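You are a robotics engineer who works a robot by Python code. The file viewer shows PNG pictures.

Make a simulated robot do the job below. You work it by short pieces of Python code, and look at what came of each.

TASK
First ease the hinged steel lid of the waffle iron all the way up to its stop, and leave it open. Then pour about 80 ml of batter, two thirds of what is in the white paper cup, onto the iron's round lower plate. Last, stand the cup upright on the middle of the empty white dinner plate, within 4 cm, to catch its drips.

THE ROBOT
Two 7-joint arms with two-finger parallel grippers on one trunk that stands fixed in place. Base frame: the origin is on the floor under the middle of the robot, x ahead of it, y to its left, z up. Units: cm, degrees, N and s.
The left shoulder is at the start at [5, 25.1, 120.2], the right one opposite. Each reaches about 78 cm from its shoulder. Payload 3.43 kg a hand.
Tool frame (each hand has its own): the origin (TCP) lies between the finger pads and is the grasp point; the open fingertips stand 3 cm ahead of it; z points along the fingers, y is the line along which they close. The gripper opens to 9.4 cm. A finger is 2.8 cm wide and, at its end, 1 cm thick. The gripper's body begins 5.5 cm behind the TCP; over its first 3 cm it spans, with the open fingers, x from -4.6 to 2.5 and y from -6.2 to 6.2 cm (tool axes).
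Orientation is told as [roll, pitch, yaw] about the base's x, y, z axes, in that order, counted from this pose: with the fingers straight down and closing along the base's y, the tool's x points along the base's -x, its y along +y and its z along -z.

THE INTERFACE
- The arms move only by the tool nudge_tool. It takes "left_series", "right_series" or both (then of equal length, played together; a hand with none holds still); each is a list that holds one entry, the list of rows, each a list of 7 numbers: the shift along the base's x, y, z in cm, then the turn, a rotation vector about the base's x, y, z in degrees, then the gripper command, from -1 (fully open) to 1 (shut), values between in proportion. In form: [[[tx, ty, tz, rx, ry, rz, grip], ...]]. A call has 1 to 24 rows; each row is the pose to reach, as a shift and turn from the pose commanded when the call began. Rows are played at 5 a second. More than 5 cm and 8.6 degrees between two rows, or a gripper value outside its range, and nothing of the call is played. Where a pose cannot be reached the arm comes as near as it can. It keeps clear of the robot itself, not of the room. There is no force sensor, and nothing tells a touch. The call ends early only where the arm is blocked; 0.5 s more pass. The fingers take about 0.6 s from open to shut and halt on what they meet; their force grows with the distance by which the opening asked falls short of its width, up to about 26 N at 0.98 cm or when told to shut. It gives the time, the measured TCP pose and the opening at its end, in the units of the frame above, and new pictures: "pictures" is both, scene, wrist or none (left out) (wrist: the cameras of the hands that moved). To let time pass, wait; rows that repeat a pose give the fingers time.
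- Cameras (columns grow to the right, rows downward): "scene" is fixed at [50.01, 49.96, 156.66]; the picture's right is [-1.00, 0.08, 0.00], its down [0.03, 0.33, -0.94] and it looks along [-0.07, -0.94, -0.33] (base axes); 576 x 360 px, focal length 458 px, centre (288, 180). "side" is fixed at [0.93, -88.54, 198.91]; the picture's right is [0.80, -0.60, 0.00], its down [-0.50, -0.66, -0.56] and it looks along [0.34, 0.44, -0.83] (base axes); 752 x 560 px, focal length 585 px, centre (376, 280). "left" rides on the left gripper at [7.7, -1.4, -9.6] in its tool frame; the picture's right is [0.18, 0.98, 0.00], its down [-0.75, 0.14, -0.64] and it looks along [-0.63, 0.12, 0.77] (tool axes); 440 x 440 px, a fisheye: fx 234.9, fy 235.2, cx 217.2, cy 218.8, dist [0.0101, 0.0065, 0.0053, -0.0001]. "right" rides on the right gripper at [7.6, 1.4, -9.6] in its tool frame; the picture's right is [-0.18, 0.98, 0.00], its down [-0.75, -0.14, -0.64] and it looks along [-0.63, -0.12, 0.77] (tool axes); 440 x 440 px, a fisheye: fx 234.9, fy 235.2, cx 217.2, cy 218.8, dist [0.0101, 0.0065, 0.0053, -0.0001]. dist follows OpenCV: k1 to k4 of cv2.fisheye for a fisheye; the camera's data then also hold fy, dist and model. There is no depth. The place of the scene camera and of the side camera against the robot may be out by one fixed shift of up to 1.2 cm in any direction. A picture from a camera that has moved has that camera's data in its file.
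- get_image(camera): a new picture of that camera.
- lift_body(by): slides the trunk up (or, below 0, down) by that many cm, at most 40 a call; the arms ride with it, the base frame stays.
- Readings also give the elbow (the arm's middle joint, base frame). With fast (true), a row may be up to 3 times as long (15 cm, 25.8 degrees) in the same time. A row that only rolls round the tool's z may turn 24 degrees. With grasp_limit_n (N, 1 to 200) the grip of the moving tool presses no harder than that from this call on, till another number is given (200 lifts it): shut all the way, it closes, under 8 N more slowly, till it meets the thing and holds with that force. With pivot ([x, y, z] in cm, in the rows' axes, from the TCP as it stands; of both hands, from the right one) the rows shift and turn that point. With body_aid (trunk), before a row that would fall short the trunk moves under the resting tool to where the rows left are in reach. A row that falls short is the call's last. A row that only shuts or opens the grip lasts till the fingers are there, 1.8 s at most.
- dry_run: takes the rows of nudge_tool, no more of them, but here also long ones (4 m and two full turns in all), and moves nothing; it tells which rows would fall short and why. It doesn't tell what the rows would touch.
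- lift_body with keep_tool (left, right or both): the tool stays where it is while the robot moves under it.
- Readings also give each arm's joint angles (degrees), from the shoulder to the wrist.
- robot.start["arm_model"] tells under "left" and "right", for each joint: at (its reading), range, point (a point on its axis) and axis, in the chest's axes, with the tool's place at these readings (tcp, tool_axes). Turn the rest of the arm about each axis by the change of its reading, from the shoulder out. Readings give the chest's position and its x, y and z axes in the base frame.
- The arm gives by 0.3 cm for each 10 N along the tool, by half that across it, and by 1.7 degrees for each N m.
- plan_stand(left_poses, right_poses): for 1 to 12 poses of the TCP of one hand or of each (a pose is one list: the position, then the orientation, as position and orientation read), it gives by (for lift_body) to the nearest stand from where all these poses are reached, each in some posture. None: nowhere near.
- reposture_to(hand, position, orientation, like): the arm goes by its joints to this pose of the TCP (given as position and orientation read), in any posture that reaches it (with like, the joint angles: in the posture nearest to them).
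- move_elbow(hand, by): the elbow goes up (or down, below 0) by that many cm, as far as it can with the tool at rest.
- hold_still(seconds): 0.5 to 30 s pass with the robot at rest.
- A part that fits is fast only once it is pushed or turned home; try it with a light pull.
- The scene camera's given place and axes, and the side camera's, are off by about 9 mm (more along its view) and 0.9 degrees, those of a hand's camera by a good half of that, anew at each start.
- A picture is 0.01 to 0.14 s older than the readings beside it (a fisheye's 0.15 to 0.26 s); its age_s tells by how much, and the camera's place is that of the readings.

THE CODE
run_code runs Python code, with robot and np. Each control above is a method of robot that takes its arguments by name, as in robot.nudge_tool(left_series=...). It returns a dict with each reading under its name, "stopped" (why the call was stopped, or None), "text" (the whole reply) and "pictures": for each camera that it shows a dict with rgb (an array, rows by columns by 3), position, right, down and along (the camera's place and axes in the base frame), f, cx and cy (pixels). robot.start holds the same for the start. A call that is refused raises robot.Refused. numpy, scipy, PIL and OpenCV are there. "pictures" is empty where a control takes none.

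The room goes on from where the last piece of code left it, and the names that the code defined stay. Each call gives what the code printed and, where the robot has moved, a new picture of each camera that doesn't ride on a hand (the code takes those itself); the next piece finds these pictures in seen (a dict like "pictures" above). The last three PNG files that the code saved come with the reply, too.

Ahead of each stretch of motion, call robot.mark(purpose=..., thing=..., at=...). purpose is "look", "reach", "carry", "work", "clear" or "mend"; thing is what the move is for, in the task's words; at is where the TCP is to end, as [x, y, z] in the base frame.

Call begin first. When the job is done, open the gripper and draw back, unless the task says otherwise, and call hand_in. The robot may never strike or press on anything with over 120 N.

Request:
begin()

```text
The code runs in /workdir/runs/start0.
clock: 0.0
left_position: [27.31, -5.29, 139.95]
left_orientation: [-0.1, 0.0, -0.1]
left_grip_width: 9.37
left_joint angles: [148.6, -7.8, -87.5, 53.6, -35.5, 115.2, -104.0]
left_elbow: [19.92, 18.97, 145.17]
right_position: [21.54, -26.43, 139.96]
right_orientation: [-0.1, 0.0, 0.0]
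right_grip_width: 9.38
right_joint angles: [13.2, 145.2, 36.2, 96.0, -20.2, 115.2, -143.2]
right_elbow: [0.85, -41.27, 145.0]
trunk travel left (down, up): [-41.7, 1.4]
chest position: [0.13, -0.01, 120.22]
chest axes: [[1.0, 0.0, 0.0], [0.0, 1.0, 0.0], [0.0, 0.0, 1.0]]
at 0 s; pictures: scene, side
```

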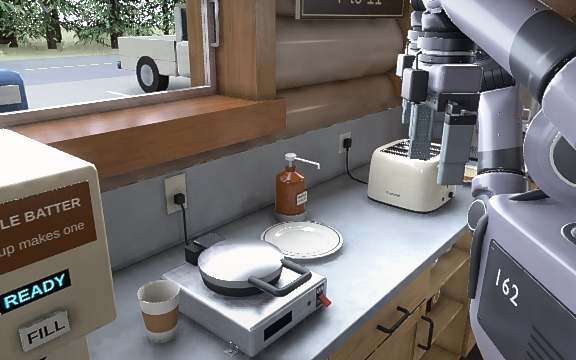

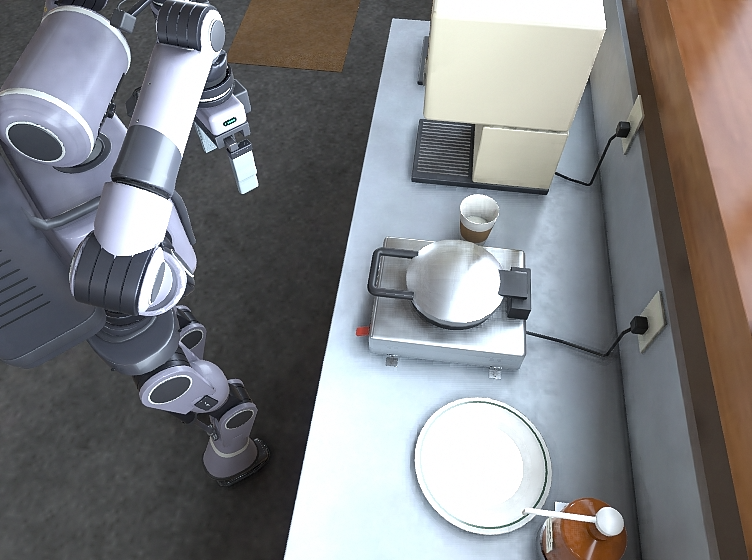

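```python
import json
from PIL import Image
s=robot.start
for k,v in s.items():
    if k=='pictures':
        for c,p in v.items():
            print(c,{a:b for a,b in p.items() if a!='rgb'})
    else: print(k,v)
P={}
for c in ['scene','side','left','right']:
    r=robot.get_image(camera=c)
    P[c]=r['pictures'][c]
    print(c,{a:b for a,b in P[c].items() if a!='rgb'})
def save(p,name,box=None,k=1):
    im=Image.fromarray(p['rgb'])
    if box: im=im.crop(box)
    im=im.resize((int(im.width*k),int(im.height*k)),Image.LANCZOS)
    im.save(name)
a=np.hstack([P['left']['rgb'],P['right']['rgb']]);Image.fromarray(a).resize((1760,880),Image.LANCZOS).save('w.png')
save(P['scene'],'sc.png',(120,190,360,360),5)
save(P['side'],'si.png',(340,180,580,400),5)
```

```text
stopped None
text clock: 0.0
left_position: [27.31, -5.29, 139.95]
left_orientation: [-0.1, 0.0, -0.1]
left_grip_width: 9.37
left_joint angles: [148.6, -7.8, -87.5, 53.6, -35.5, 115.2, -104.0]
left_elbow: [19.92, 18.97, 145.17]
right_position: [21.54, -26.43, 139.96]
right_orientation: [-0.1, 0.0, 0.0]
right_grip_width: 9.38
right_joint angles: [13.2, 145.2, 36.2, 96.0, -20.2, 115.2, -143.2]
right_elbow: [0.85, -41.27, 145.0]
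trunk travel left (down, up): [-41.7, 1.4]
chest position: [0.13, -0.01, 120.22]
chest axes: [[1.0, 0.0, 0.0], [0.0, 1.0, 0.0], [0.0, 0.0, 1.0]]
clock 0.0
left_position [27.31, -5.29, 139.95]
left_orientation [-0.1, 0.0, -0.1]
left_grip_width 9.37
left_joint angles [148.6, -7.8, -87.5, 53.6, -35.5, 115.2, -104.0]
left_elbow [19.92, 18.97, 145.17]
right_position [21.54, -26.43, 139.96]
right_orientation [-0.1, 0.0, 0.0]
right_grip_width 9.38
right_joint angles [13.2, 145.2, 36.2, 96.0, -20.2, 115.2, -143.2]
right_elbow [0.85, -41.27, 145.0]
trunk travel left (down, up) [-41.7, 1.4]
chest position [0.13, -0.01, 120.22]
chest axes [[1.0, 0.0, 0.0], [0.0, 1.0, 0.0], [0.0, 0.0, 1.0]]
scene {'position': array([ 50.01,  49.96, 156.66]), 'right': array([-0.9969,  0.0791,  0.    ]), 'down': array([ 0.0264,  0.3328, -0.9426]), 'along': array([-0.0746, -0.9397, -0.3339]), 'f': 457.7, 'cx': 288.0, 'cy': 180.0, 'age_s': 0.049}
right {'position': array([ 13.84, -25.1 , 149.6 ]), 'right': array([1.837e-01, 9.829e-01, 9.000e-04]), 'down': array([ 0.7544, -0.1416,  0.6409]), 'along': array([ 0.6302, -0.1171, -0.7676]), 'f': 234.9, 'cx': 217.2, 'cy': 218.8, 'fy': 235.2, 'dist': array([ 0.0101,  0.0065,  0.0053, -0.0001]), 'model': 'fisheye', 'age_s': 0.213}
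left {'position': array([ 19.74,  -6.6 , 149.59]), 'right': array([-1.861e-01,  9.825e-01, -8.000e-04]), 'down': array([0.7527, 0.1431, 0.6426]), 'along': array([ 0.6315,  0.1189, -0.7662]), 'f': 234.9, 'cx': 217.2, 'cy': 218.8, 'fy': 235.2, 'dist': array([ 0.0101,  0.0065,  0.0053, -0.0001]), 'model': 'fisheye', 'age_s': 0.168}
side {'position': array([  0.93, -88.54, 198.91]), 'right': array([ 0.798 , -0.6026,  0.    ]), 'down': array([-0.5006, -0.663 , -0.5566]), 'along': array([ 0.3354,  0.4442, -0.8308]), 'f': 585.1, 'cx': 376.0, 'cy': 280.0, 'age_s': 0.035}
arm_model {'left': {'at': [148.63, -7.85, -87.5, 53.57, -35.51, 115.16, -104.03], 'range': [[-66.0, 170.0], [-23.0, 147.0], [-147.0, 147.0], [2.0, 144.0], [-164.0, 164.0], [-115.0, 115.0], [-172.0, 172.0]], 'point': [[5.0, 18.67, 0.0], [5.0, 25.11, 0.0], [9.6, 23.89, 7.55], [20.13, 19.07, 24.98], [23.11, 11.94, 30.39], [27.4, -5.24, 38.75], [27.4, -5.25, 33.25]], 'axis': [[0.0, -1.0, 0.0], [-0.8538, 0.0, 0.5206], [-0.5157, 0.1365, -0.8458], [0.8499, -0.0433, -0.5252], [-0.2191, 0.8774, -0.4269], [0.9702, 0.2424, 0.0001], [-0.0006, 0.0018, 1.0]], 'slides': [False, False, False, False, False, False, False], 'tcp': [27.41, -5.28, 19.75], 'tool_axes': [[-1.0, 0.0001, -0.0006], [0.0001, 1.0, -0.0018], [0.0006, -0.0018, -1.0]]}, 'right': {'at': [13.21, 145.24, 36.15, 96.03, -20.24, 115.16, -143.23], 'range': [[-66.0, 170.0], [-23.0, 147.0], [-147.0, 147.0], [2.0, 144.0], [-164.0, 164.0], [-115.0, 115.0], [-172.0, 172.0]], 'point': [[5.0, -18.67, 0.0], [5.0, -25.11, 0.0], [3.32, -30.2, 7.14], [0.83, -41.11, 24.83], [7.29, -37.15, 30.44], [21.48, -26.54, 38.77], [21.48, -26.54, 33.27]], 'axis': [[0.0, -1.0, 0.0], [-0.9735, 0.0, -0.2286], [-0.1878, -0.5701, 0.7998], [-0.6796, 0.6634, 0.3133], [0.725, 0.5419, 0.4252], [-0.5987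, 0.801, 0.0001], [-0.0001, 0.0001, -1.0]], 'slides': [False, False, False, False, False, False, False], 'tcp': [21.48, -26.54, 19.77], 'tool_axes': [[-1.0, -0.0002, 0.0001], [-0.0002, 1.0, 0.0001], [-0.0001, 0.0001, -1.0]]}}
scene {'position': array([ 50.01,  49.96, 156.66]), 'right': array([-0.9969,  0.0791,  0.    ]), 'down': array([ 0.0264,  0.3328, -0.9426]), 'along': array([-0.0746, -0.9397, -0.3339]), 'f': 457.7, 'cx': 288.0, 'cy': 180.0, 'age_s': 0.049}
side {'position': array([  0.93, -88.54, 198.91]), 'right': array([ 0.798 , -0.6026,  0.    ]), 'down': array([-0.5006, -0.663 , -0.5566]), 'along': array([ 0.3354,  0.4442, -0.8308]), 'f': 585.1, 'cx': 376.0, 'cy': 280.0, 'age_s': 0.035}
left {'position': array([ 19.74,  -6.6 , 149.59]), 'right': array([-1.861e-01,  9.825e-01, -8.000e-04]), 'down': array([0.7527, 0.1431, 0.6426]), 'along': array([ 0.6315,  0.1189, -0.7662]), 'f': 234.9, 'cx': 217.2, 'cy': 218.8, 'fy': 235.2, 'dist': array([ 0.0101,  0.0065,  0.0053, -0.0001]), 'model': 'fisheye', 'age_s': 0.168}
right {'position': array([ 13.84, -25.1 , 149.6 ]), 'right': array([1.837e-01, 9.829e-01, 9.000e-04]), 'down': array([ 0.7544, -0.1416,  0.6409]), 'along': array([ 0.6302, -0.1171, -0.7676]), 'f': 234.9, 'cx': 217.2, 'cy': 218.8, 'fy': 235.2, 'dist': array([ 0.0101,  0.0065,  0.0053, -0.0001]), 'model': 'fisheye', 'age_s': 0.213}
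at 0 s; pictures: w.png, sc.png, si.png
```

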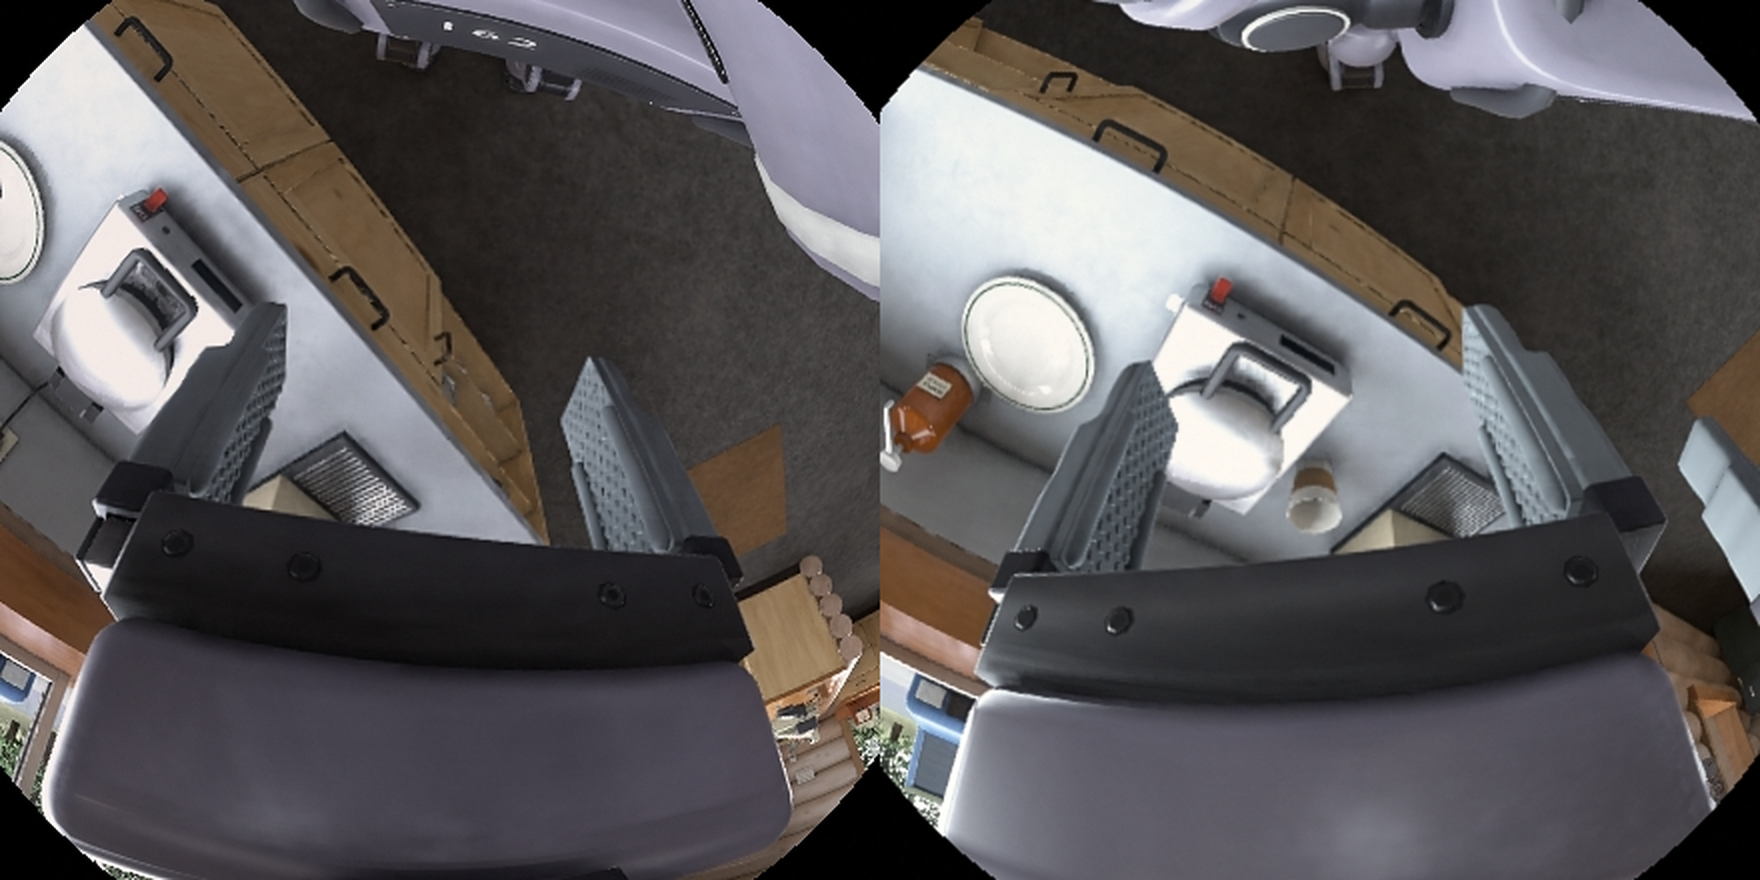

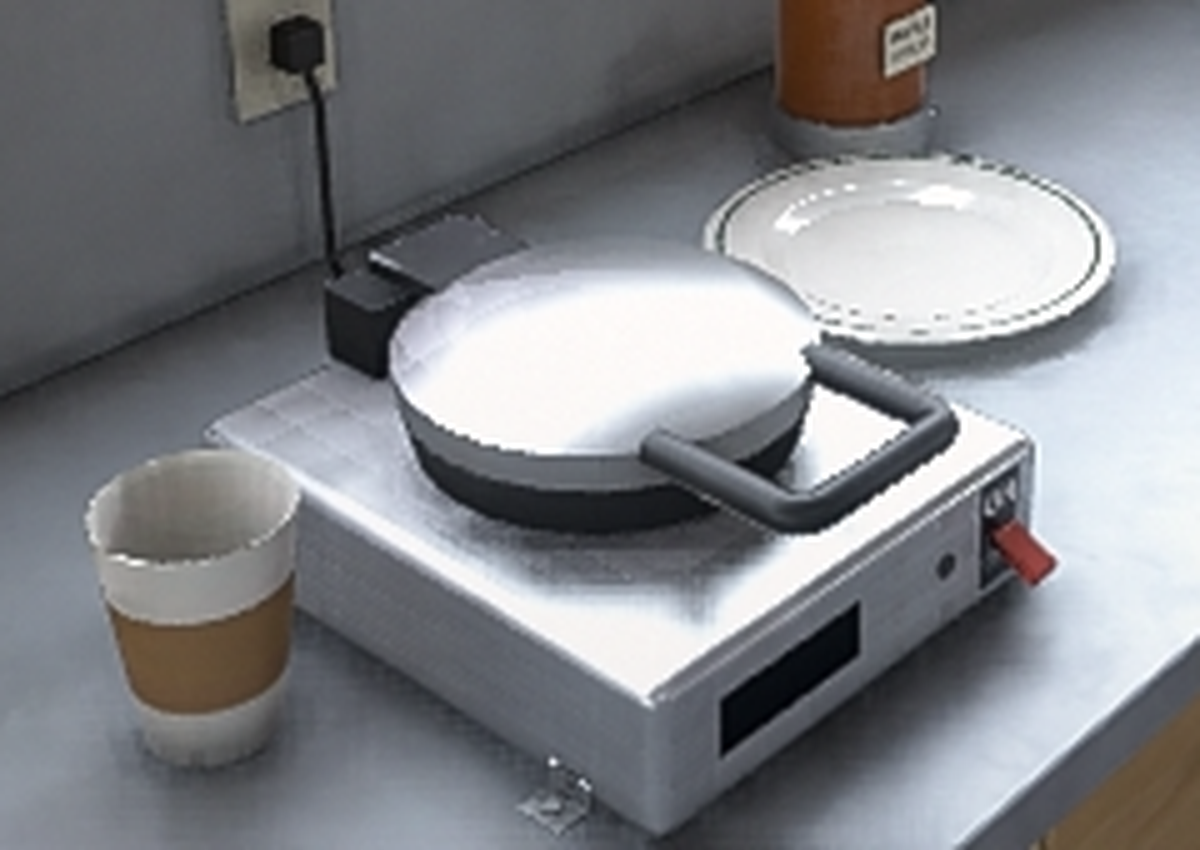

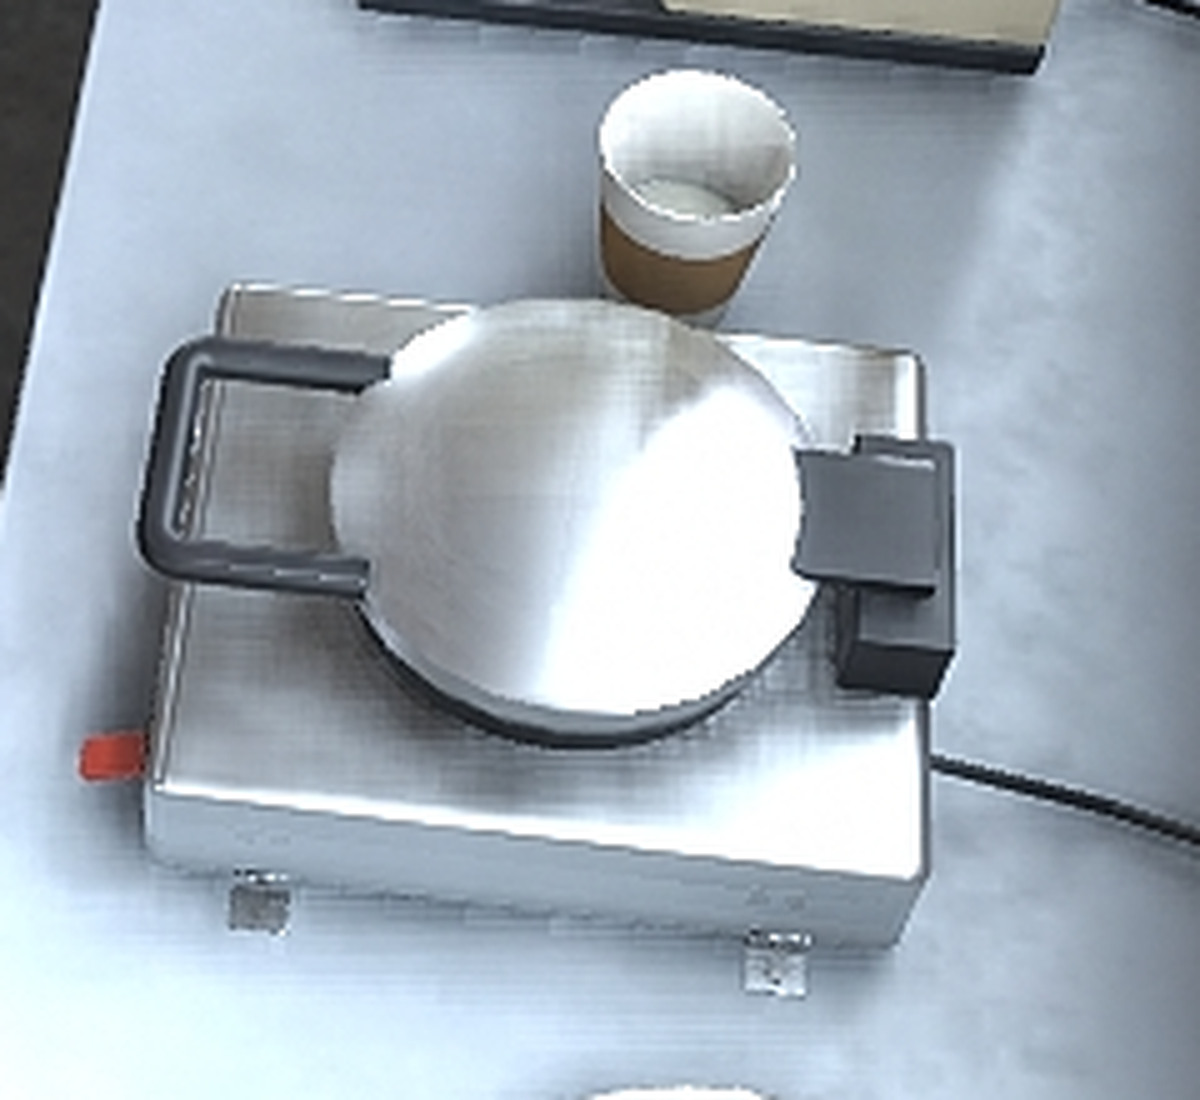

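```python
import cv2
from PIL import ImageDraw
from scipy.spatial.transform import Rotation as Rot
from scipy.optimize import least_squares
np.set_printoptions(precision=2,suppress=True,linewidth=160)
def camR(p): return np.array([p['right'],p['down'],p['along']],float)
def ray(p,u,v):
    x=(u-p['cx'])/p['f']; y=(v-p['cy'])/p.get('fy',p['f'])
    if p.get('model')=='fisheye':
        td=np.hypot(x,y); k=p['dist']; t=td
        for i in range(20):
            t=td/(1+k[0]*t**2+k[1]*t**4+k[2]*t**6+k[3]*t**8)
        d=np.array([x/td*np.sin(t),y/td*np.sin(t),np.cos(t)]) if td>1e-9 else np.array([0,0,1.])
    else:
        d=np.array([x,y,1.]); d/=np.linalg.norm(d)
    d=camR(p).T@d
    return np.array(p['position'],float),d/np.linalg.norm(d)
def proj(p,X):
    X=np.atleast_2d(np.array(X,float)); c=(X-p['position'])@camR(p).T
    if p.get('model')=='fisheye':
        r=np.hypot(c[:,0],c[:,1])+1e-12; t=np.arctan2(r,c[:,2]); k=p['dist']
        td=t*(1+k[0]*t**2+k[1]*t**4+k[2]*t**6+k[3]*t**8)
        return np.c_[p['cx']+p['f']*td*c[:,0]/r,p['cy']+p['fy']*td*c[:,1]/r]
    return np.c_[p['cx']+p['f']*c[:,0]/c[:,2],p['cy']+p['f']*c[:,1]/c[:,2]]
def tri(obs):
    A=np.zeros((3,3));b=np.zeros(3);rs=[]
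    for p,u,v in obs:
        o,d=ray(p,u,v);M=np.eye(3)-np.outer(d,d);A+=M;b+=M@o;rs.append((M,o))
    X=np.linalg.solve(A,b)
    return X,[round(float(np.linalg.norm(M@(X-o))),2) for M,o in rs]
def onz(p,u,v,z):
    o,d=ray(p,u,v); return o+d*(z-o[2])/d[2]
def zoom(p,name,box,k,pts=None,lines=None,grid=10):
    im=Image.fromarray(p['rgb']).crop(box); im=im.resize((int(im.width*k),int(im.height*k)),Image.BICUBIC)
    d=ImageDraw.Draw(im)
    f=lambda u,v:((u-box[0]+0.5)*k,(v-box[1]+0.5)*k)
    if grid:
        for u in range((box[0]//grid+1)*grid,box[2],grid):
            x,_=f(u,0); d.line([(x,0),(x,8)],fill=(255,255,0)); d.text((x+2,8),str(u),fill=(255,0,0))
        for v in range((box[1]//grid+1)*grid,box[3],grid):
            _,y=f(0,v); d.line([(0,y),(8,y)],fill=(255,255,0)); d.text((10,y-5),str(v),fill=(255,0,0))
    if lines:
        for L,col in lines:
            uv=proj(p,L); d.line([f(*a) for a in uv],fill=col,width=1)
    if pts is not None:
        for a in proj(p,pts):
            x,y=f(*a); d.ellipse([x-3,y-3,x+3,y+3],outline=(255,0,255))
    im.save(name); return im
zoom(P['right'],'r.png',(0,120,250,290),6)
zoom(P['left'],'l.png',(0,60,160,240),6)
zoom(P['side'],'si.png',(400,380,640,560),5)
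print(tri([(P['scene'],328,304),(P['side'],357,331.4)]))
```

```text
(array([ 33.11, -40.06,  93.57]), [0.39, 0.39])
at 0 s; pictures: r.png, l.png, si.png
```

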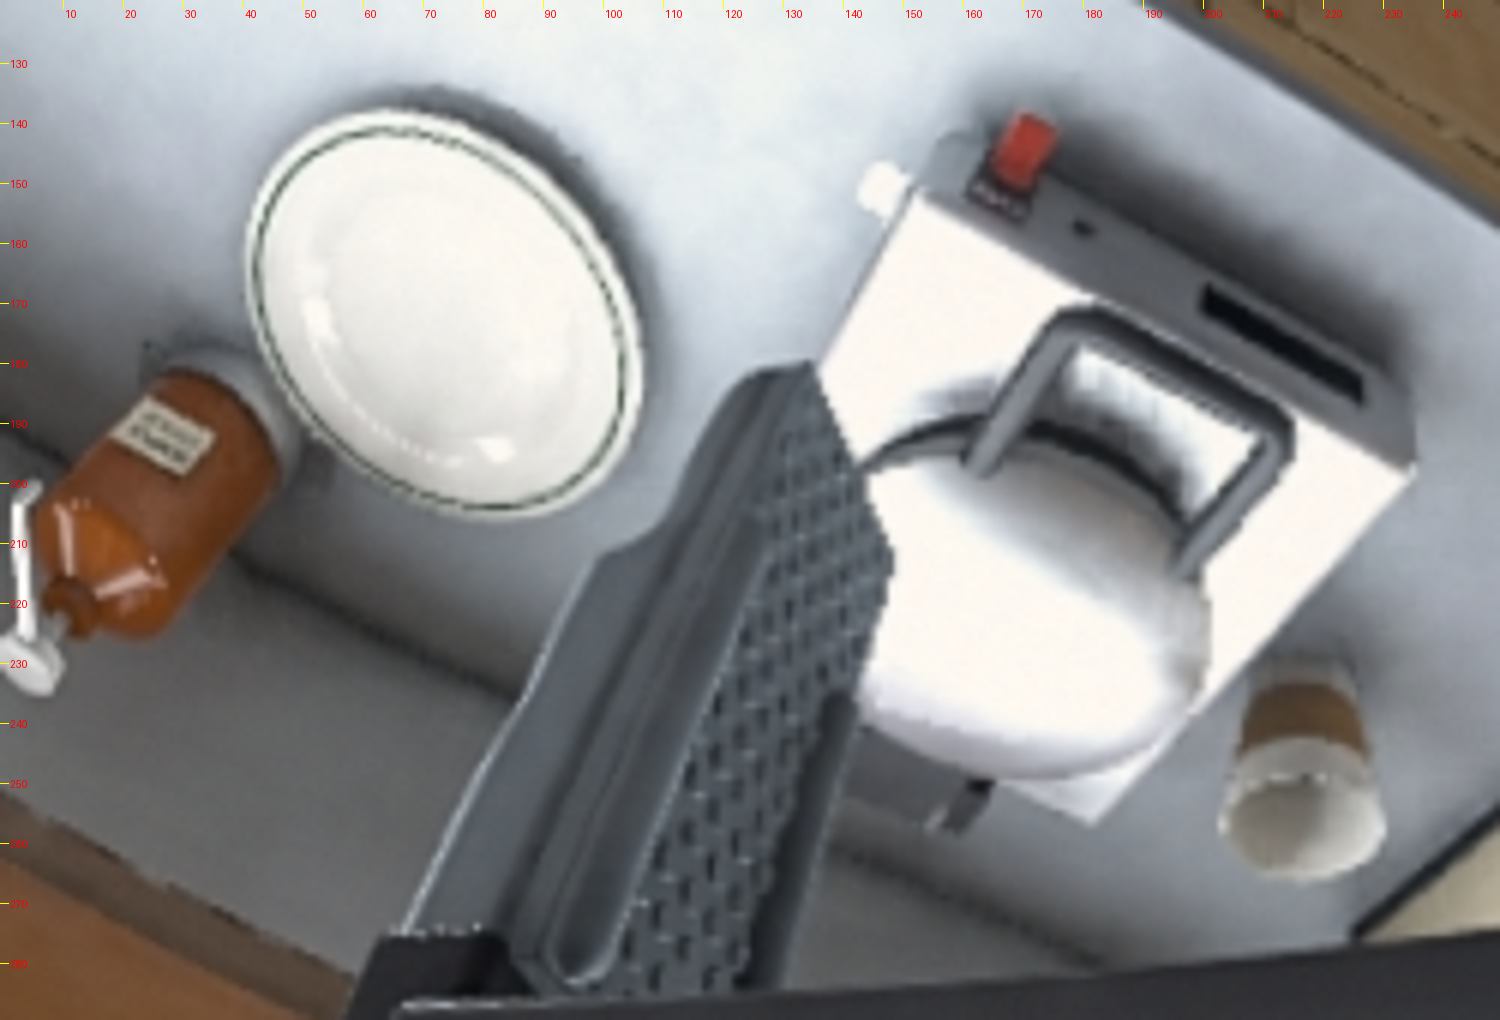

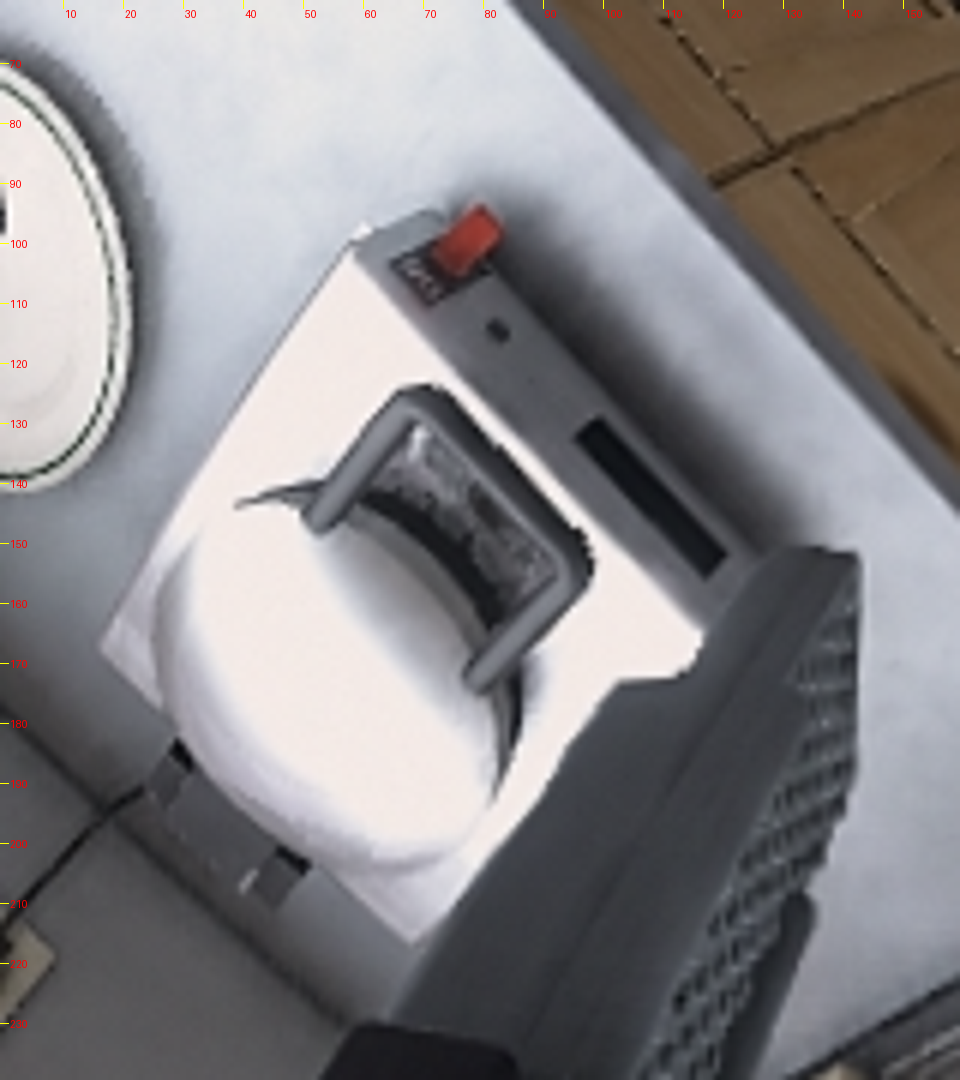

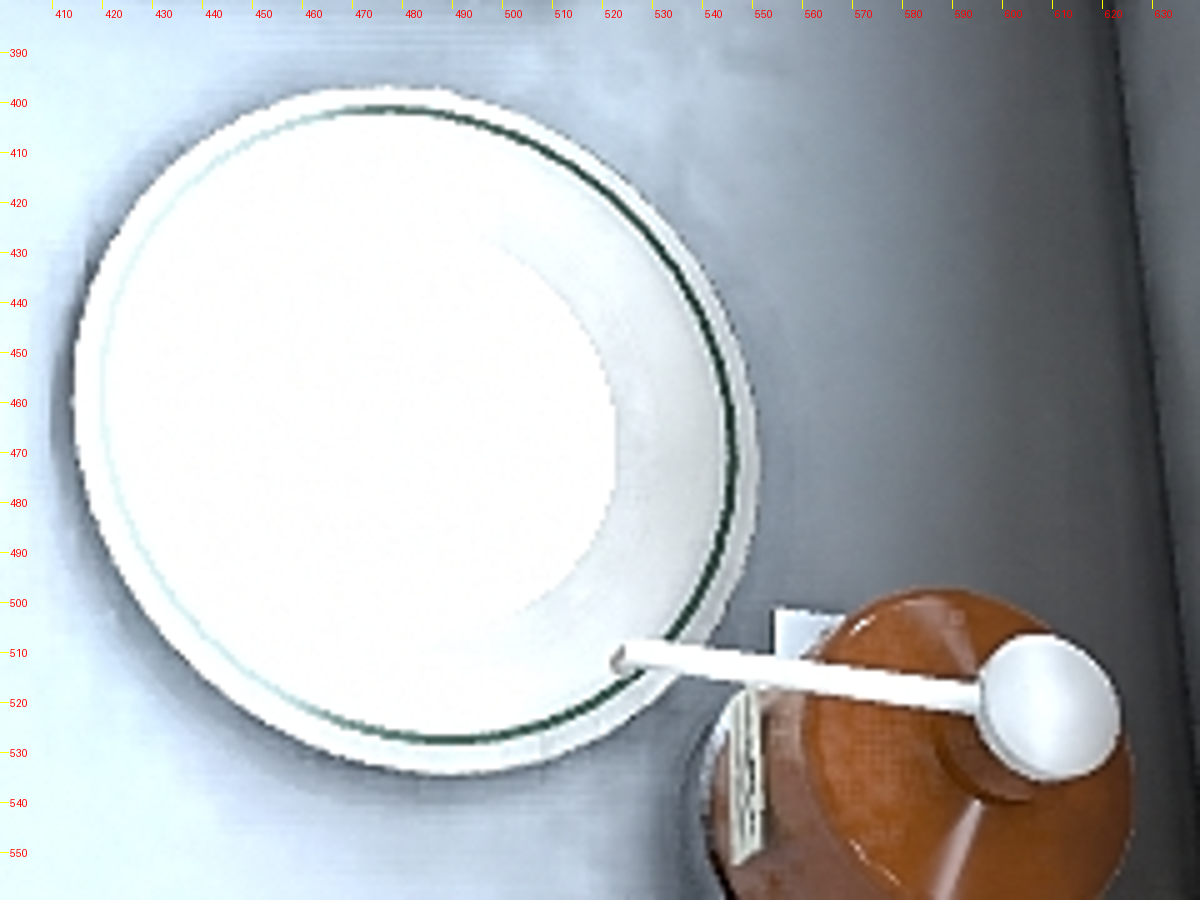

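```python
def zoom(p,name,box,k,pts=None,lines=None,grid=10):
    im=Image.fromarray(p['rgb']).crop(box); im=im.resize((int(im.width*k),int(im.height*k)),Image.BICUBIC)
    d=ImageDraw.Draw(im)
    f=lambda u,v:((u-box[0])*k,(v-box[1])*k)
    if grid:
        for u in range((box[0]//grid+1)*grid,box[2],grid):
            x,_=f(u,0); d.line([(x,0),(x,8)],fill=(255,255,0)); d.text((x+2,8),str(u),fill=(255,0,0))
        for v in range((box[1]//grid+1)*grid,box[3],grid):
            _,y=f(0,v); d.line([(0,y),(8,y)],fill=(255,255,0)); d.text((10,y-5),str(v),fill=(255,0,0))
    if lines:
        for L,col in lines:
            uv=proj(p,L); d.line([f(*a) for a in uv],fill=col,width=1)
    if pts is not None:
        for a in proj(p,pts):
            x,y=f(*a); d.ellipse([x-3,y-3,x+3,y+3],outline=(255,0,255))
    if name: im.save(name)
    return im
cr={'scene':(120,190,5),'side':(340,180,5),'right':(0,120,6),'left':(0,60,6)}
O={
'sw':dict(scene=(1043,572),side=(85,758),right=(1037,122),left=(488,218)),
'hR':dict(scene=(935,420),side=(165,555),right=(1075,328),left=(420,405)),
'hL':dict(scene=(795,508),side=(190,362),right=(1275,432),left=(572,567)),
'rR':dict(scene=(812,360),side=(365,578),right=(980,467),left=(315,522)),
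'rL':dict(scene=(648,447),side=(388,372),right=(1185,567),left=(477,682)),
'FR':dict(scene=(1030,440),side=(160,787),right=(918,192),left=(352,250)),
'FL':dict(scene=(655,697),side=(232,290),right=(1412,472)),
'BL':dict(scene=(210,433),side=(918,355),right=(1092,825),left=(413,942)),
'BR':dict(side=(922,877),left=(102,650)),
'blkBL':dict(scene=(328,283),side=(950,443),right=(960,832),left=(277,908)),
'armBL':dict(scene=(372,257),side=(935,462),right=(932,825),left=(243,890)),
'armBR':dict(scene=(465,215),side=(933,587)),
'led':dict(scene=(945,566),right=(1083,228),left=(497,329)),
'd1':dict(scene=(720,700),right=(1362,403),left=(708,578)),
'd2':dict(scene=(722,757),right=(1365,383),left=(727,555)),
'd3':dict(scene=(860,600),right=(1200,305),left=(573,438)),
'd4':dict(scene=(860,652),right=(1207,282),left=(597,417)),
}
OB={n:{c:(cr[c][0]+x/cr[c][2],cr[c][1]+y/cr[c][2]) for c,(x,y) in o.items()} for n,o in O.items()}
OB['nozzle']=dict(scene=(319,168),side=(523.5,511.5),right=(5.5,200.5))
OB['pump']=dict(scene=(291,155),side=(609.6,520.5),right=(4.5,231))
def adj(p,d):
    q=dict(p); R=Rot.from_rotvec(np.radians(d[3:])).as_matrix()
    q['position']=np.array(p['position'])+d[:3]
    for a in ['right','down','along']: q[a]=R@np.array(p[a])
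    return q
cams=['scene','side','left','right']
sig={'scene':(0.8,0.55),'side':(0.8,0.55),'left':(0.3,0.3),'right':(0.3,0.3)}
names=list(OB)
X0=np.array([tri([(P[c],*uv) for c,uv in OB[n].items()])[0] for n in names])
def res(x):
    r=[]; C={c:adj(P[c],x[6*i:6*i+6]) for i,c in enumerate(cams)}
    for i,c in enumerate(cams): r+=list(x[6*i:6*i+3]/sig[c][0])+list(x[6*i+3:6*i+6]/sig[c][1])
    X=x[24:].reshape(-1,3)
    for n,Xn in zip(names,X):
        for c,uv in OB[n].items(): r+=list((proj(C[c],Xn)[0]-uv)/0.7)
    return np.array(r)
sol=least_squares(res,np.r_[np.zeros(24),X0.ravel()],loss='soft_l1')
C={c:adj(P[c],sol.x[6*i:6*i+6]) for i,c in enumerate(cams)}
print(sol.x[:24].reshape(4,6))
XP=dict(zip(names,sol.x[24:].reshape(-1,3)))
for n,x0 in zip(names,X0): print(n,XP[n],x0,{c:np.round(proj(C[c],XP[n])[0]-uv,1).tolist() for c,uv in OB[n].items()})
```

```text
[[-0.02 -0.22 -1.04  0.35  0.17  0.11]
 [ 0.2  -0.25  0.24 -0.06  0.23 -0.47]
 [-0.12  0.    0.14 -0.08 -0.1  -0.07]
 [ 0.09  0.06 -0.07  0.09 -0.1   0.08]]
sw [ 33.25 -40.02  92.04] [ 32.94 -39.85  93.16] {'scene': [0.2, -0.2], 'side': [-0.1, 0.6], 'right': [0.5, 0.3], 'left': [0.1, 0.3]}
hR [ 38.68 -38.61 101.15] [ 38.31 -38.4  102.17] {'scene': [0.1, 0.3], 'side': [0.3, -0.4], 'right': [-0.0, -0.4], 'left': [-0.5, -0.0]}
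hL [ 45.18 -31.85 101.34] [ 44.73 -31.72 102.32] {'scene': [0.8, 0.4], 'side': [0.4, -0.2], 'right': [0.1, 0.6], 'left': [-0.2, -0.2]}
rR [ 44.08 -44.41 101.35] [ 43.63 -44.11 102.41] {'scene': [-1.1, -0.7], 'side': [-0.2, -0.0], 'right': [-0.3, -0.7], 'left': [0.5, -0.1]}
rL [ 51.36 -37.2  101.24] [ 50.85 -36.99 102.25] {'scene': [0.5, 0.2], 'side': [0.2, -0.1], 'right': [-0.2, 0.2], 'left': [0.2, 0.1]}
FR [ 33.57 -44.69  96.24] [ 33.23 -44.43  97.34] {'scene': [-1.0, -0.2], 'side': [-0.4, 0.2], 'right': [0.3, -0.1], 'left': [-0.3, -0.1]}
FL [ 51.34 -26.8   96.24] [ 50.82 -26.92  97.45] {'scene': [-0.2, -0.1], 'side': [0.0, -0.4], 'right': [-0.3, -0.8]}
BL [ 72.64 -48.09  96.33] [ 71.94 -47.74  97.41] {'scene': [-0.0, -0.4], 'side': [-0.0, 0.4], 'right': [0.4, -0.3], 'left': [0.2, 0.5]}
BR [ 54.94 -65.86  96.03] [ 54.81 -65.12  96.35] {'side': [0.2, -0.2], 'left': [-0.0, -0.7]}
blkBL [ 67.38 -53.77 100.86] [ 66.74 -53.29 101.89] {'scene': [0.3, 0.9], 'side': [-0.0, -0.0], 'right': [0.0, 0.4], 'left': [-0.7, 0.3]}
armBL [ 65.32 -54.48 102.05] [ 64.69 -54.01 103.04] {'scene': [-0.2, 0.2], 'side': [-0.4, 0.3], 'right': [-0.2, 0.4], 'left': [-0.2, 0.3]}
armBR [ 60.98 -58.66 102.23] [ 60.47 -58.33 103.9 ] {'scene': [-0.1, -0.0], 'side': [-0.0, 0.0]}
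led [ 38.03 -39.2   93.13] [ 37.73 -38.94  94.35] {'scene': [-0.0, -0.0], 'right': [-0.0, -0.1], 'left': [0.0, 0.1]}
d1 [ 48.65 -28.51  94.55] [ 48.3  -28.51  95.49] {'scene': [0.1, 0.2], 'right': [0.2, 0.3], 'left': [-0.3, -0.2]}
d2 [ 48.72 -28.34  91.98] [ 48.42 -28.36  93.02] {'scene': [-0.4, -0.4], 'right': [-0.0, -1.0], 'left': [0.3, 0.0]}
d3 [ 42.32 -34.78  94.62] [ 41.97 -34.63  95.7 ] {'scene': [0.1, 0.1], 'right': [-0.0, 0.7], 'left': [0.0, -0.3]}
d4 [ 42.34 -34.67  92.03] [ 42.01 -34.55  93.17] {'scene': [0.0, -0.1], 'right': [-0.3, 0.0], 'left': [0.5, 0.0]}
nozzle [ 29.4  -86.6  110.14] [ 29.08 -86.01 111.49] {'scene': [0.1, -0.2], 'side': [-0.1, 0.2], 'right': [0.5, 0.3]}
pump [ 37.59 -94.85 111.98] [ 37.25 -94.05 113.41] {'scene': [0.2, 0.2], 'side': [0.2, -0.2], 'right': [-0.3, -0.3]}
at 0 s; pictures: none, as the robot has not moved
```

```python
O0=(XP['FR']+XP['FL'])/2; O0[2]=0
N=(XP['BL']-XP['FL']+XP['BR']-XP['FR']); N[2]=0; N/=np.linalg.norm(N)
T=np.array([-N[1],N[0],0]); Z=np.array([0,0,1.])
print(O0,N,T,np.degrees(np.arctan2(N[1],N[0])))
def I(a,b,z): return O0+a*N+b*T+z*Z
def toI(X): X=np.array(X); return np.array([(X-O0)@N,(X-O0)@T,X[...,2]]).T
for n in names: print(n,toI(XP[n]))
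a=zoom(C['scene'],None,(130,272,190,352),12,grid=5); b=zoom(C['side'],None,(450,185,510,265),12,grid=5); c=zoom(C['right'],None,(195,220,240,280),16,grid=5)
def cat(ims,name):
    W=sum(i.width for i in ims);H=max(i.height for i in ims);o=Image.new('RGB',(W,H));x=0
    for i in ims:o.paste(i,(x,0));x+=i.width
    o.save(name)
cat([a,b,c],'cup.png')
a=zoom(C['scene'],None,(175,222,245,290),12,grid=5); b=zoom(C['side'],None,(485,255,545,330),12,grid=5)
cat([a,b],'hinge.png')
```

```text
[ 42.45 -35.75   0.  ] [ 0.71 -0.71  0.  ] [0.71 0.71 0.  ] -44.85649163202651
sw [-3.51 -9.52 92.04]
hR [ -0.65  -4.69 101.15]
hL [ -0.81   4.69 101.34]
rR [  7.26  -4.99 101.35]
rL [  7.34   5.25 101.24]
FR [  0.01 -12.61  96.24]
FL [-0.01 12.61 96.24]
BL [30.1  12.54 96.33]
BR [ 30.09 -12.54  96.03]
blkBL [ 30.38   4.81 100.86]
armBL [ 29.42   2.85 102.05]
armBR [ 29.3   -3.18 102.23]
led [-0.7  -5.56 93.13]
d1 [-0.71  9.5  94.55]
d2 [-0.78  9.67 91.98]
d3 [-0.78  0.59 94.62]
d4 [-0.83  0.68 92.03]
nozzle [ 26.62 -45.25 110.14]
pump [ 38.24 -45.32 111.98]
at 0 s; pictures: hinge.png
```

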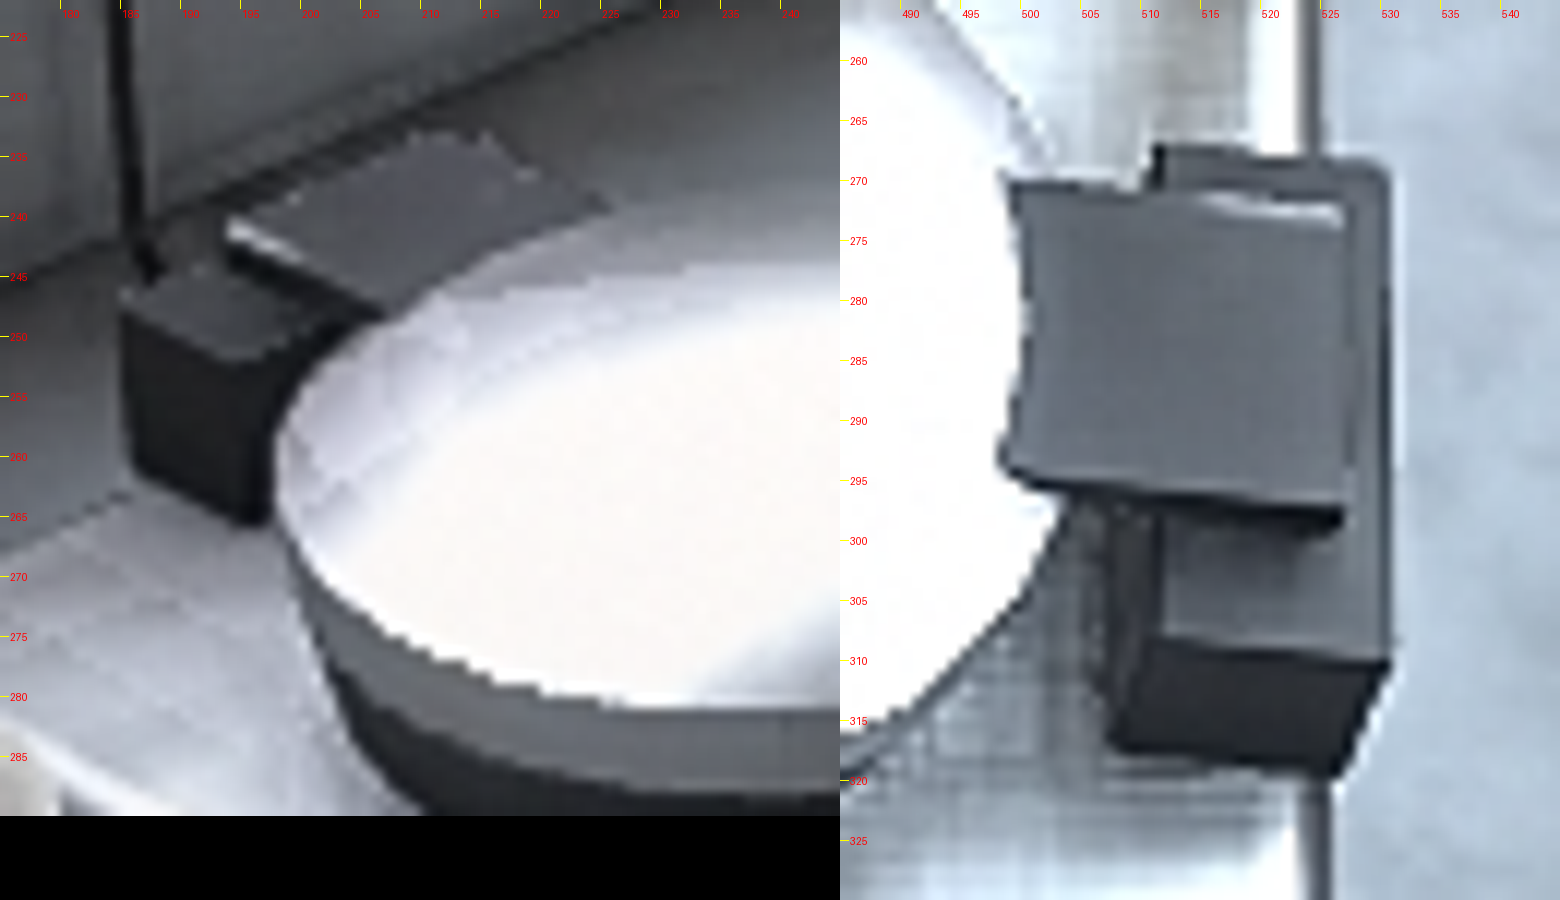

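View /workdir/runs/start0/cup.png

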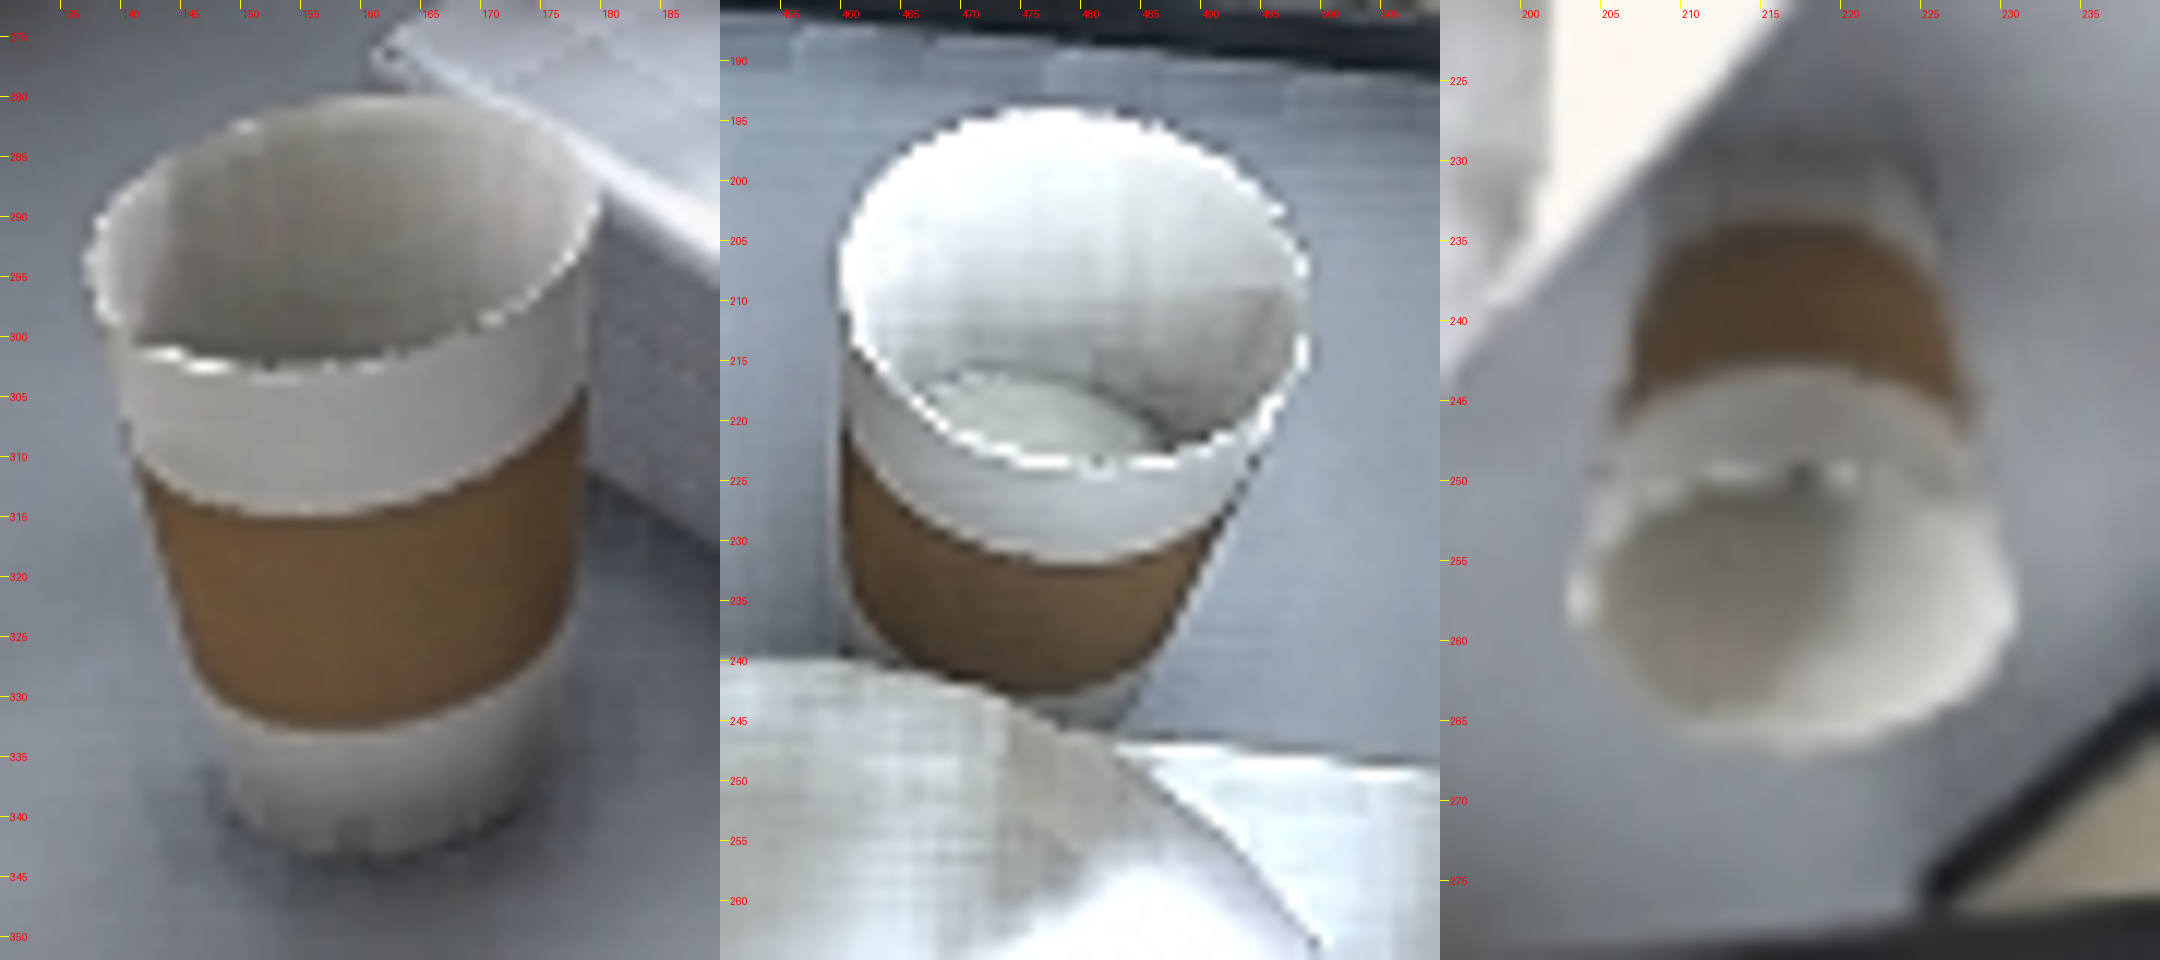

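```python
def conv(pts,x0,y0,k,off=0): return [(x0+(x-off)/k,y0+y/k) for x,y in pts]
sc=lambda p:conv(p,130,272,12); si=lambda p:conv(p,450,185,12,720); ri=lambda p:conv(p,195,220,16,1440)
cupobs={
'rim':[('scene',sc([(85,265),(100,215),(170,160),(250,122),(380,95),(480,100),(560,145),(602,205),(575,265),(490,320),(380,358),(270,375),(170,365),(105,322)])),
('side',si([(840,260),(870,185),(950,125),(1060,103),(1160,122),(1250,178),(1300,250),(1308,320),(1280,400),(1200,452),(1100,473),(1000,458),(920,410),(860,340)])),
('right',ri([(1567,595),(1590,525),(1680,480),(1800,462),(1920,490),(1990,545),(2016,610),(1980,680),(1900,730),(1790,752),(1680,735),(1610,675)]))],
'st':[('scene',sc([(137,458),(200,503),(300,516),(400,505),(500,465),(583,390)])),('side',si([(848,430),(900,500),(990,552),(1080,564),(1160,550),(1220,515)])),('right',ri([(1620,430),(1700,385),(1800,364),(1900,385),(1960,425)]))],
'sb':[('scene',sc([(200,680),(250,720),(330,733),(430,717),(520,675),(570,615)])),('side',si([(850,610),(900,665),(1040,695),(1110,680),(1160,645)])),('right',ri([(1650,280),(1710,232),(1790,218),(1870,230),(1935,285)]))],
'bot':[('scene',sc([(228,795),(280,838),(360,853),(440,845),(510,810),(548,765)]))],
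'liq':[('side',si([(920,388),(960,370),(1020,368),(1090,388),(1140,420),(1160,445)]))]}
def circ(c,r,n=90,u=np.array([1.,0,0]),v=np.array([0,1.,0])):
    t=np.linspace(0,2*np.pi,n); return np.array(c)+r*(np.outer(np.cos(t),u)+np.outer(np.sin(t),v))
def polyd(uv,pts):
    out=[]
    a=uv[:-1];b=uv[1:];ab=b-a
    for q in pts:
        t=np.clip(((q-a)*ab).sum(1)/((ab*ab).sum(1)+1e-12),0,1); dd=np.linalg.norm(a+t[:,None]*ab-q,axis=1); i=dd.argmin()
        s=np.sign(ab[i,0]*(q-a[i])[1]-ab[i,1]*(q-a[i])[0]); out.append(s*dd[i])
    return out
def fr(x):
    r=[]
    for i,k in enumerate(cupobs):
        for c,pts in cupobs[k]: r+=polyd(proj(C[c],circ([x[0],x[1],x[2+2*i]],x[3+2*i])),np.array(pts))
    return np.array(r)
s=least_squares(fr,[70,-33,101,4,98,3.7,93,3.2,90,2.8,94,3.1]); print(s.x,np.std(s.fun)); print(toI([s.x[0],s.x[1],0]))
cupfit=s.x
# plate
pl=[('side',conv([(75,400),(105,245),(220,135),(390,87),(560,135),(700,270),(760,460),(715,635),(600,740),(450,775),(290,735),(140,590)],400,380,5)),
('right',conv([(245,260),(290,150),(395,108),(520,155),(610,265),(643,390),(600,485),(490,520),(370,480),(280,380)],0,120,6)),
('scene',conv([(703,243),(760,180),(900,150),(1040,172),(1117,255),(1050,318),(900,346),(830,338)],120,190,5))]
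def fitc(obs,x0,CC=None):
    CC=CC or C
    f=lambda x:np.concatenate([polyd(proj(CC[c] if isinstance(c,str) else c,circ(x[:3],x[3])),np.array(p)) for c,p in obs])
    s=least_squares(f,x0);return s.x,np.std(s.fun)
plate,e=fitc(pl,[31,-71,92,12]);print('plate',plate,e,toI(plate[:3]))
lid=[('side',conv([(330,490),(380,385),(470,315),(580,297),(700,330),(790,420),(810,595),(740,675),(610,716),(480,690),(400,635)],340,180,5)),
('scene',conv([(390,355),(420,298),(420,412),(500,447),(590,456),(720,440),(790,395),(820,340)],120,190,5))]
l,e=fitc(lid,[53,-46,101,9.5]);print('lid',l,e,toI(l[:3]))
for nm,c,uv,z in [('blkFR','side',(511,308),100.86),('blkBR','side',(531,310),100.86),('blkFL','side',(511.5,267),100.86),('blkFL','scene',(195,252),100.86),('blk bot FR','side',(507.3,317.5),96.2),('blk bot BR','side',(526.8,320),96.2),('blk bot FL','scene',(196,266),96.2),('blk bot BL','scene',(186,261),96.2),('armlow','side',(526.8,299.5),100.86),('armlow','scene',(194,244.5),100.86)]:
    print(nm,toI(onz(C[c],*uv,z)))
```

```text
[ 70.66 -35.47 100.34   4.39  97.36   4.13  92.35   3.45  89.48   3.11  94.13   3.08] 0.373720735213933
[19.81 20.09  0.  ]
plate [ 35.78 -75.48  91.34  12.51] 0.5756606042024052 [ 23.3  -32.87  91.34]
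lid [ 53.45 -46.68 101.2    9.99] 0.7412420738198663 [ 15.51   0.   101.2 ]
blkFR [ 26.54  -5.13 100.86]
blkBR [ 30.41  -5.09 100.86]
blkFL [ 26.63   4.73 100.86]
blkFL [ 26.8    4.8  100.86]
blk bot FR [26.67 -4.56 96.2 ]
blk bot BR [30.58 -4.65 96.2 ]
blk bot FL [27.85  4.02 96.2 ]
blk bot BL [31.75  4.11 96.2 ]
armlow [ 29.63  -2.77 100.86]
armlow [ 30.08   2.48 100.86]
at 0 s; pictures: none, as the robot has not moved
```

```python
zc=89.5
for nm,c,uv,z in [('disp FR','side',(411.5,181),zc+1),('disp BR','side',(548,194.5),zc),('disp FL','side',(418,120),zc+1.5),('counter edge','side',(322,370),zc),('counter edge','side',(380,80),zc),('counter edge','scene',(340,340),zc),('wall','side',(622,380),zc),('wall','side',(605,200),zc),('wall','scene',(125,268),zc),('wall','scene',(270,205),zc),('bracket','side',(392,366),zc),('bracket','side',(495,378.6),zc)]:
    print(nm,toI(onz(C[c],*uv,z)))
for nm,a,b in [('plug',(179,198),(640,324))]:
    X,e=tri([(C['scene'],*a),(C['side'],*b)]);print(nm,toI(X),e)
def online(p,u,v,axis,val):
    o,d=ray(p,u,v); ax={'a':N,'b':T}[axis]; t=(val-(o-O0)@ax)/(d@ax); return toI(o+t*d)
# long lines along T: intersect in the (a,z) plane
def az(o1,o2):
    A=[];B=[]
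    for c,uv in (o1,o2):
        o,d=ray(C[c],*uv); oi=toI(o); di=np.array([d@N,d[2]]); n=np.array([-di[1],di[0]]); A.append(n);B.append(n@oi[[0,2]])
    return np.linalg.solve(A,B)
print('wall/counter',az(('scene',(270,205)),('side',(622,380))))
print('counter front',az(('scene',(340,340)),('side',(322,370))))
print('sill top',az(('scene',(200,121)),('side',(680,300))))
zoom(C['side'],'si.png',(376,0,752,560),2.5,grid=20)
zoom(C['scene'],'sc.png',(0,60,400,360),3.5,grid=20)
print(toI([5,-25.1,120.2]))
```

```text
disp FR [ 3.66 35.65 90.5 ]
disp BR [37.77 36.32 89.5 ]
disp FL [ 3.32 57.71 91.  ]
counter edge [ -9.58 -17.73  89.5 ]
counter edge [-9.24 75.1  89.5 ]
counter edge [-10.92  -3.48  89.5 ]
wall [ 50.9  -12.23  89.5 ]
wall [51.68 36.25 89.5 ]
wall [51.22 10.56 89.5 ]
wall [ 51.07 -48.64  89.5 ]
bracket [  4.5  -15.03  89.5 ]
bracket [ 25.48 -15.17  89.5 ]
plug [ 49.43  -8.04 105.06] [0.2, 0.2]
wall/counter [50.85 89.64]
counter front [-9.84 87.89]
sill top [ 45.57 127.56]
[-34.06 -18.87 120.2 ]
at 0 s; pictures: si.png, sc.png
```

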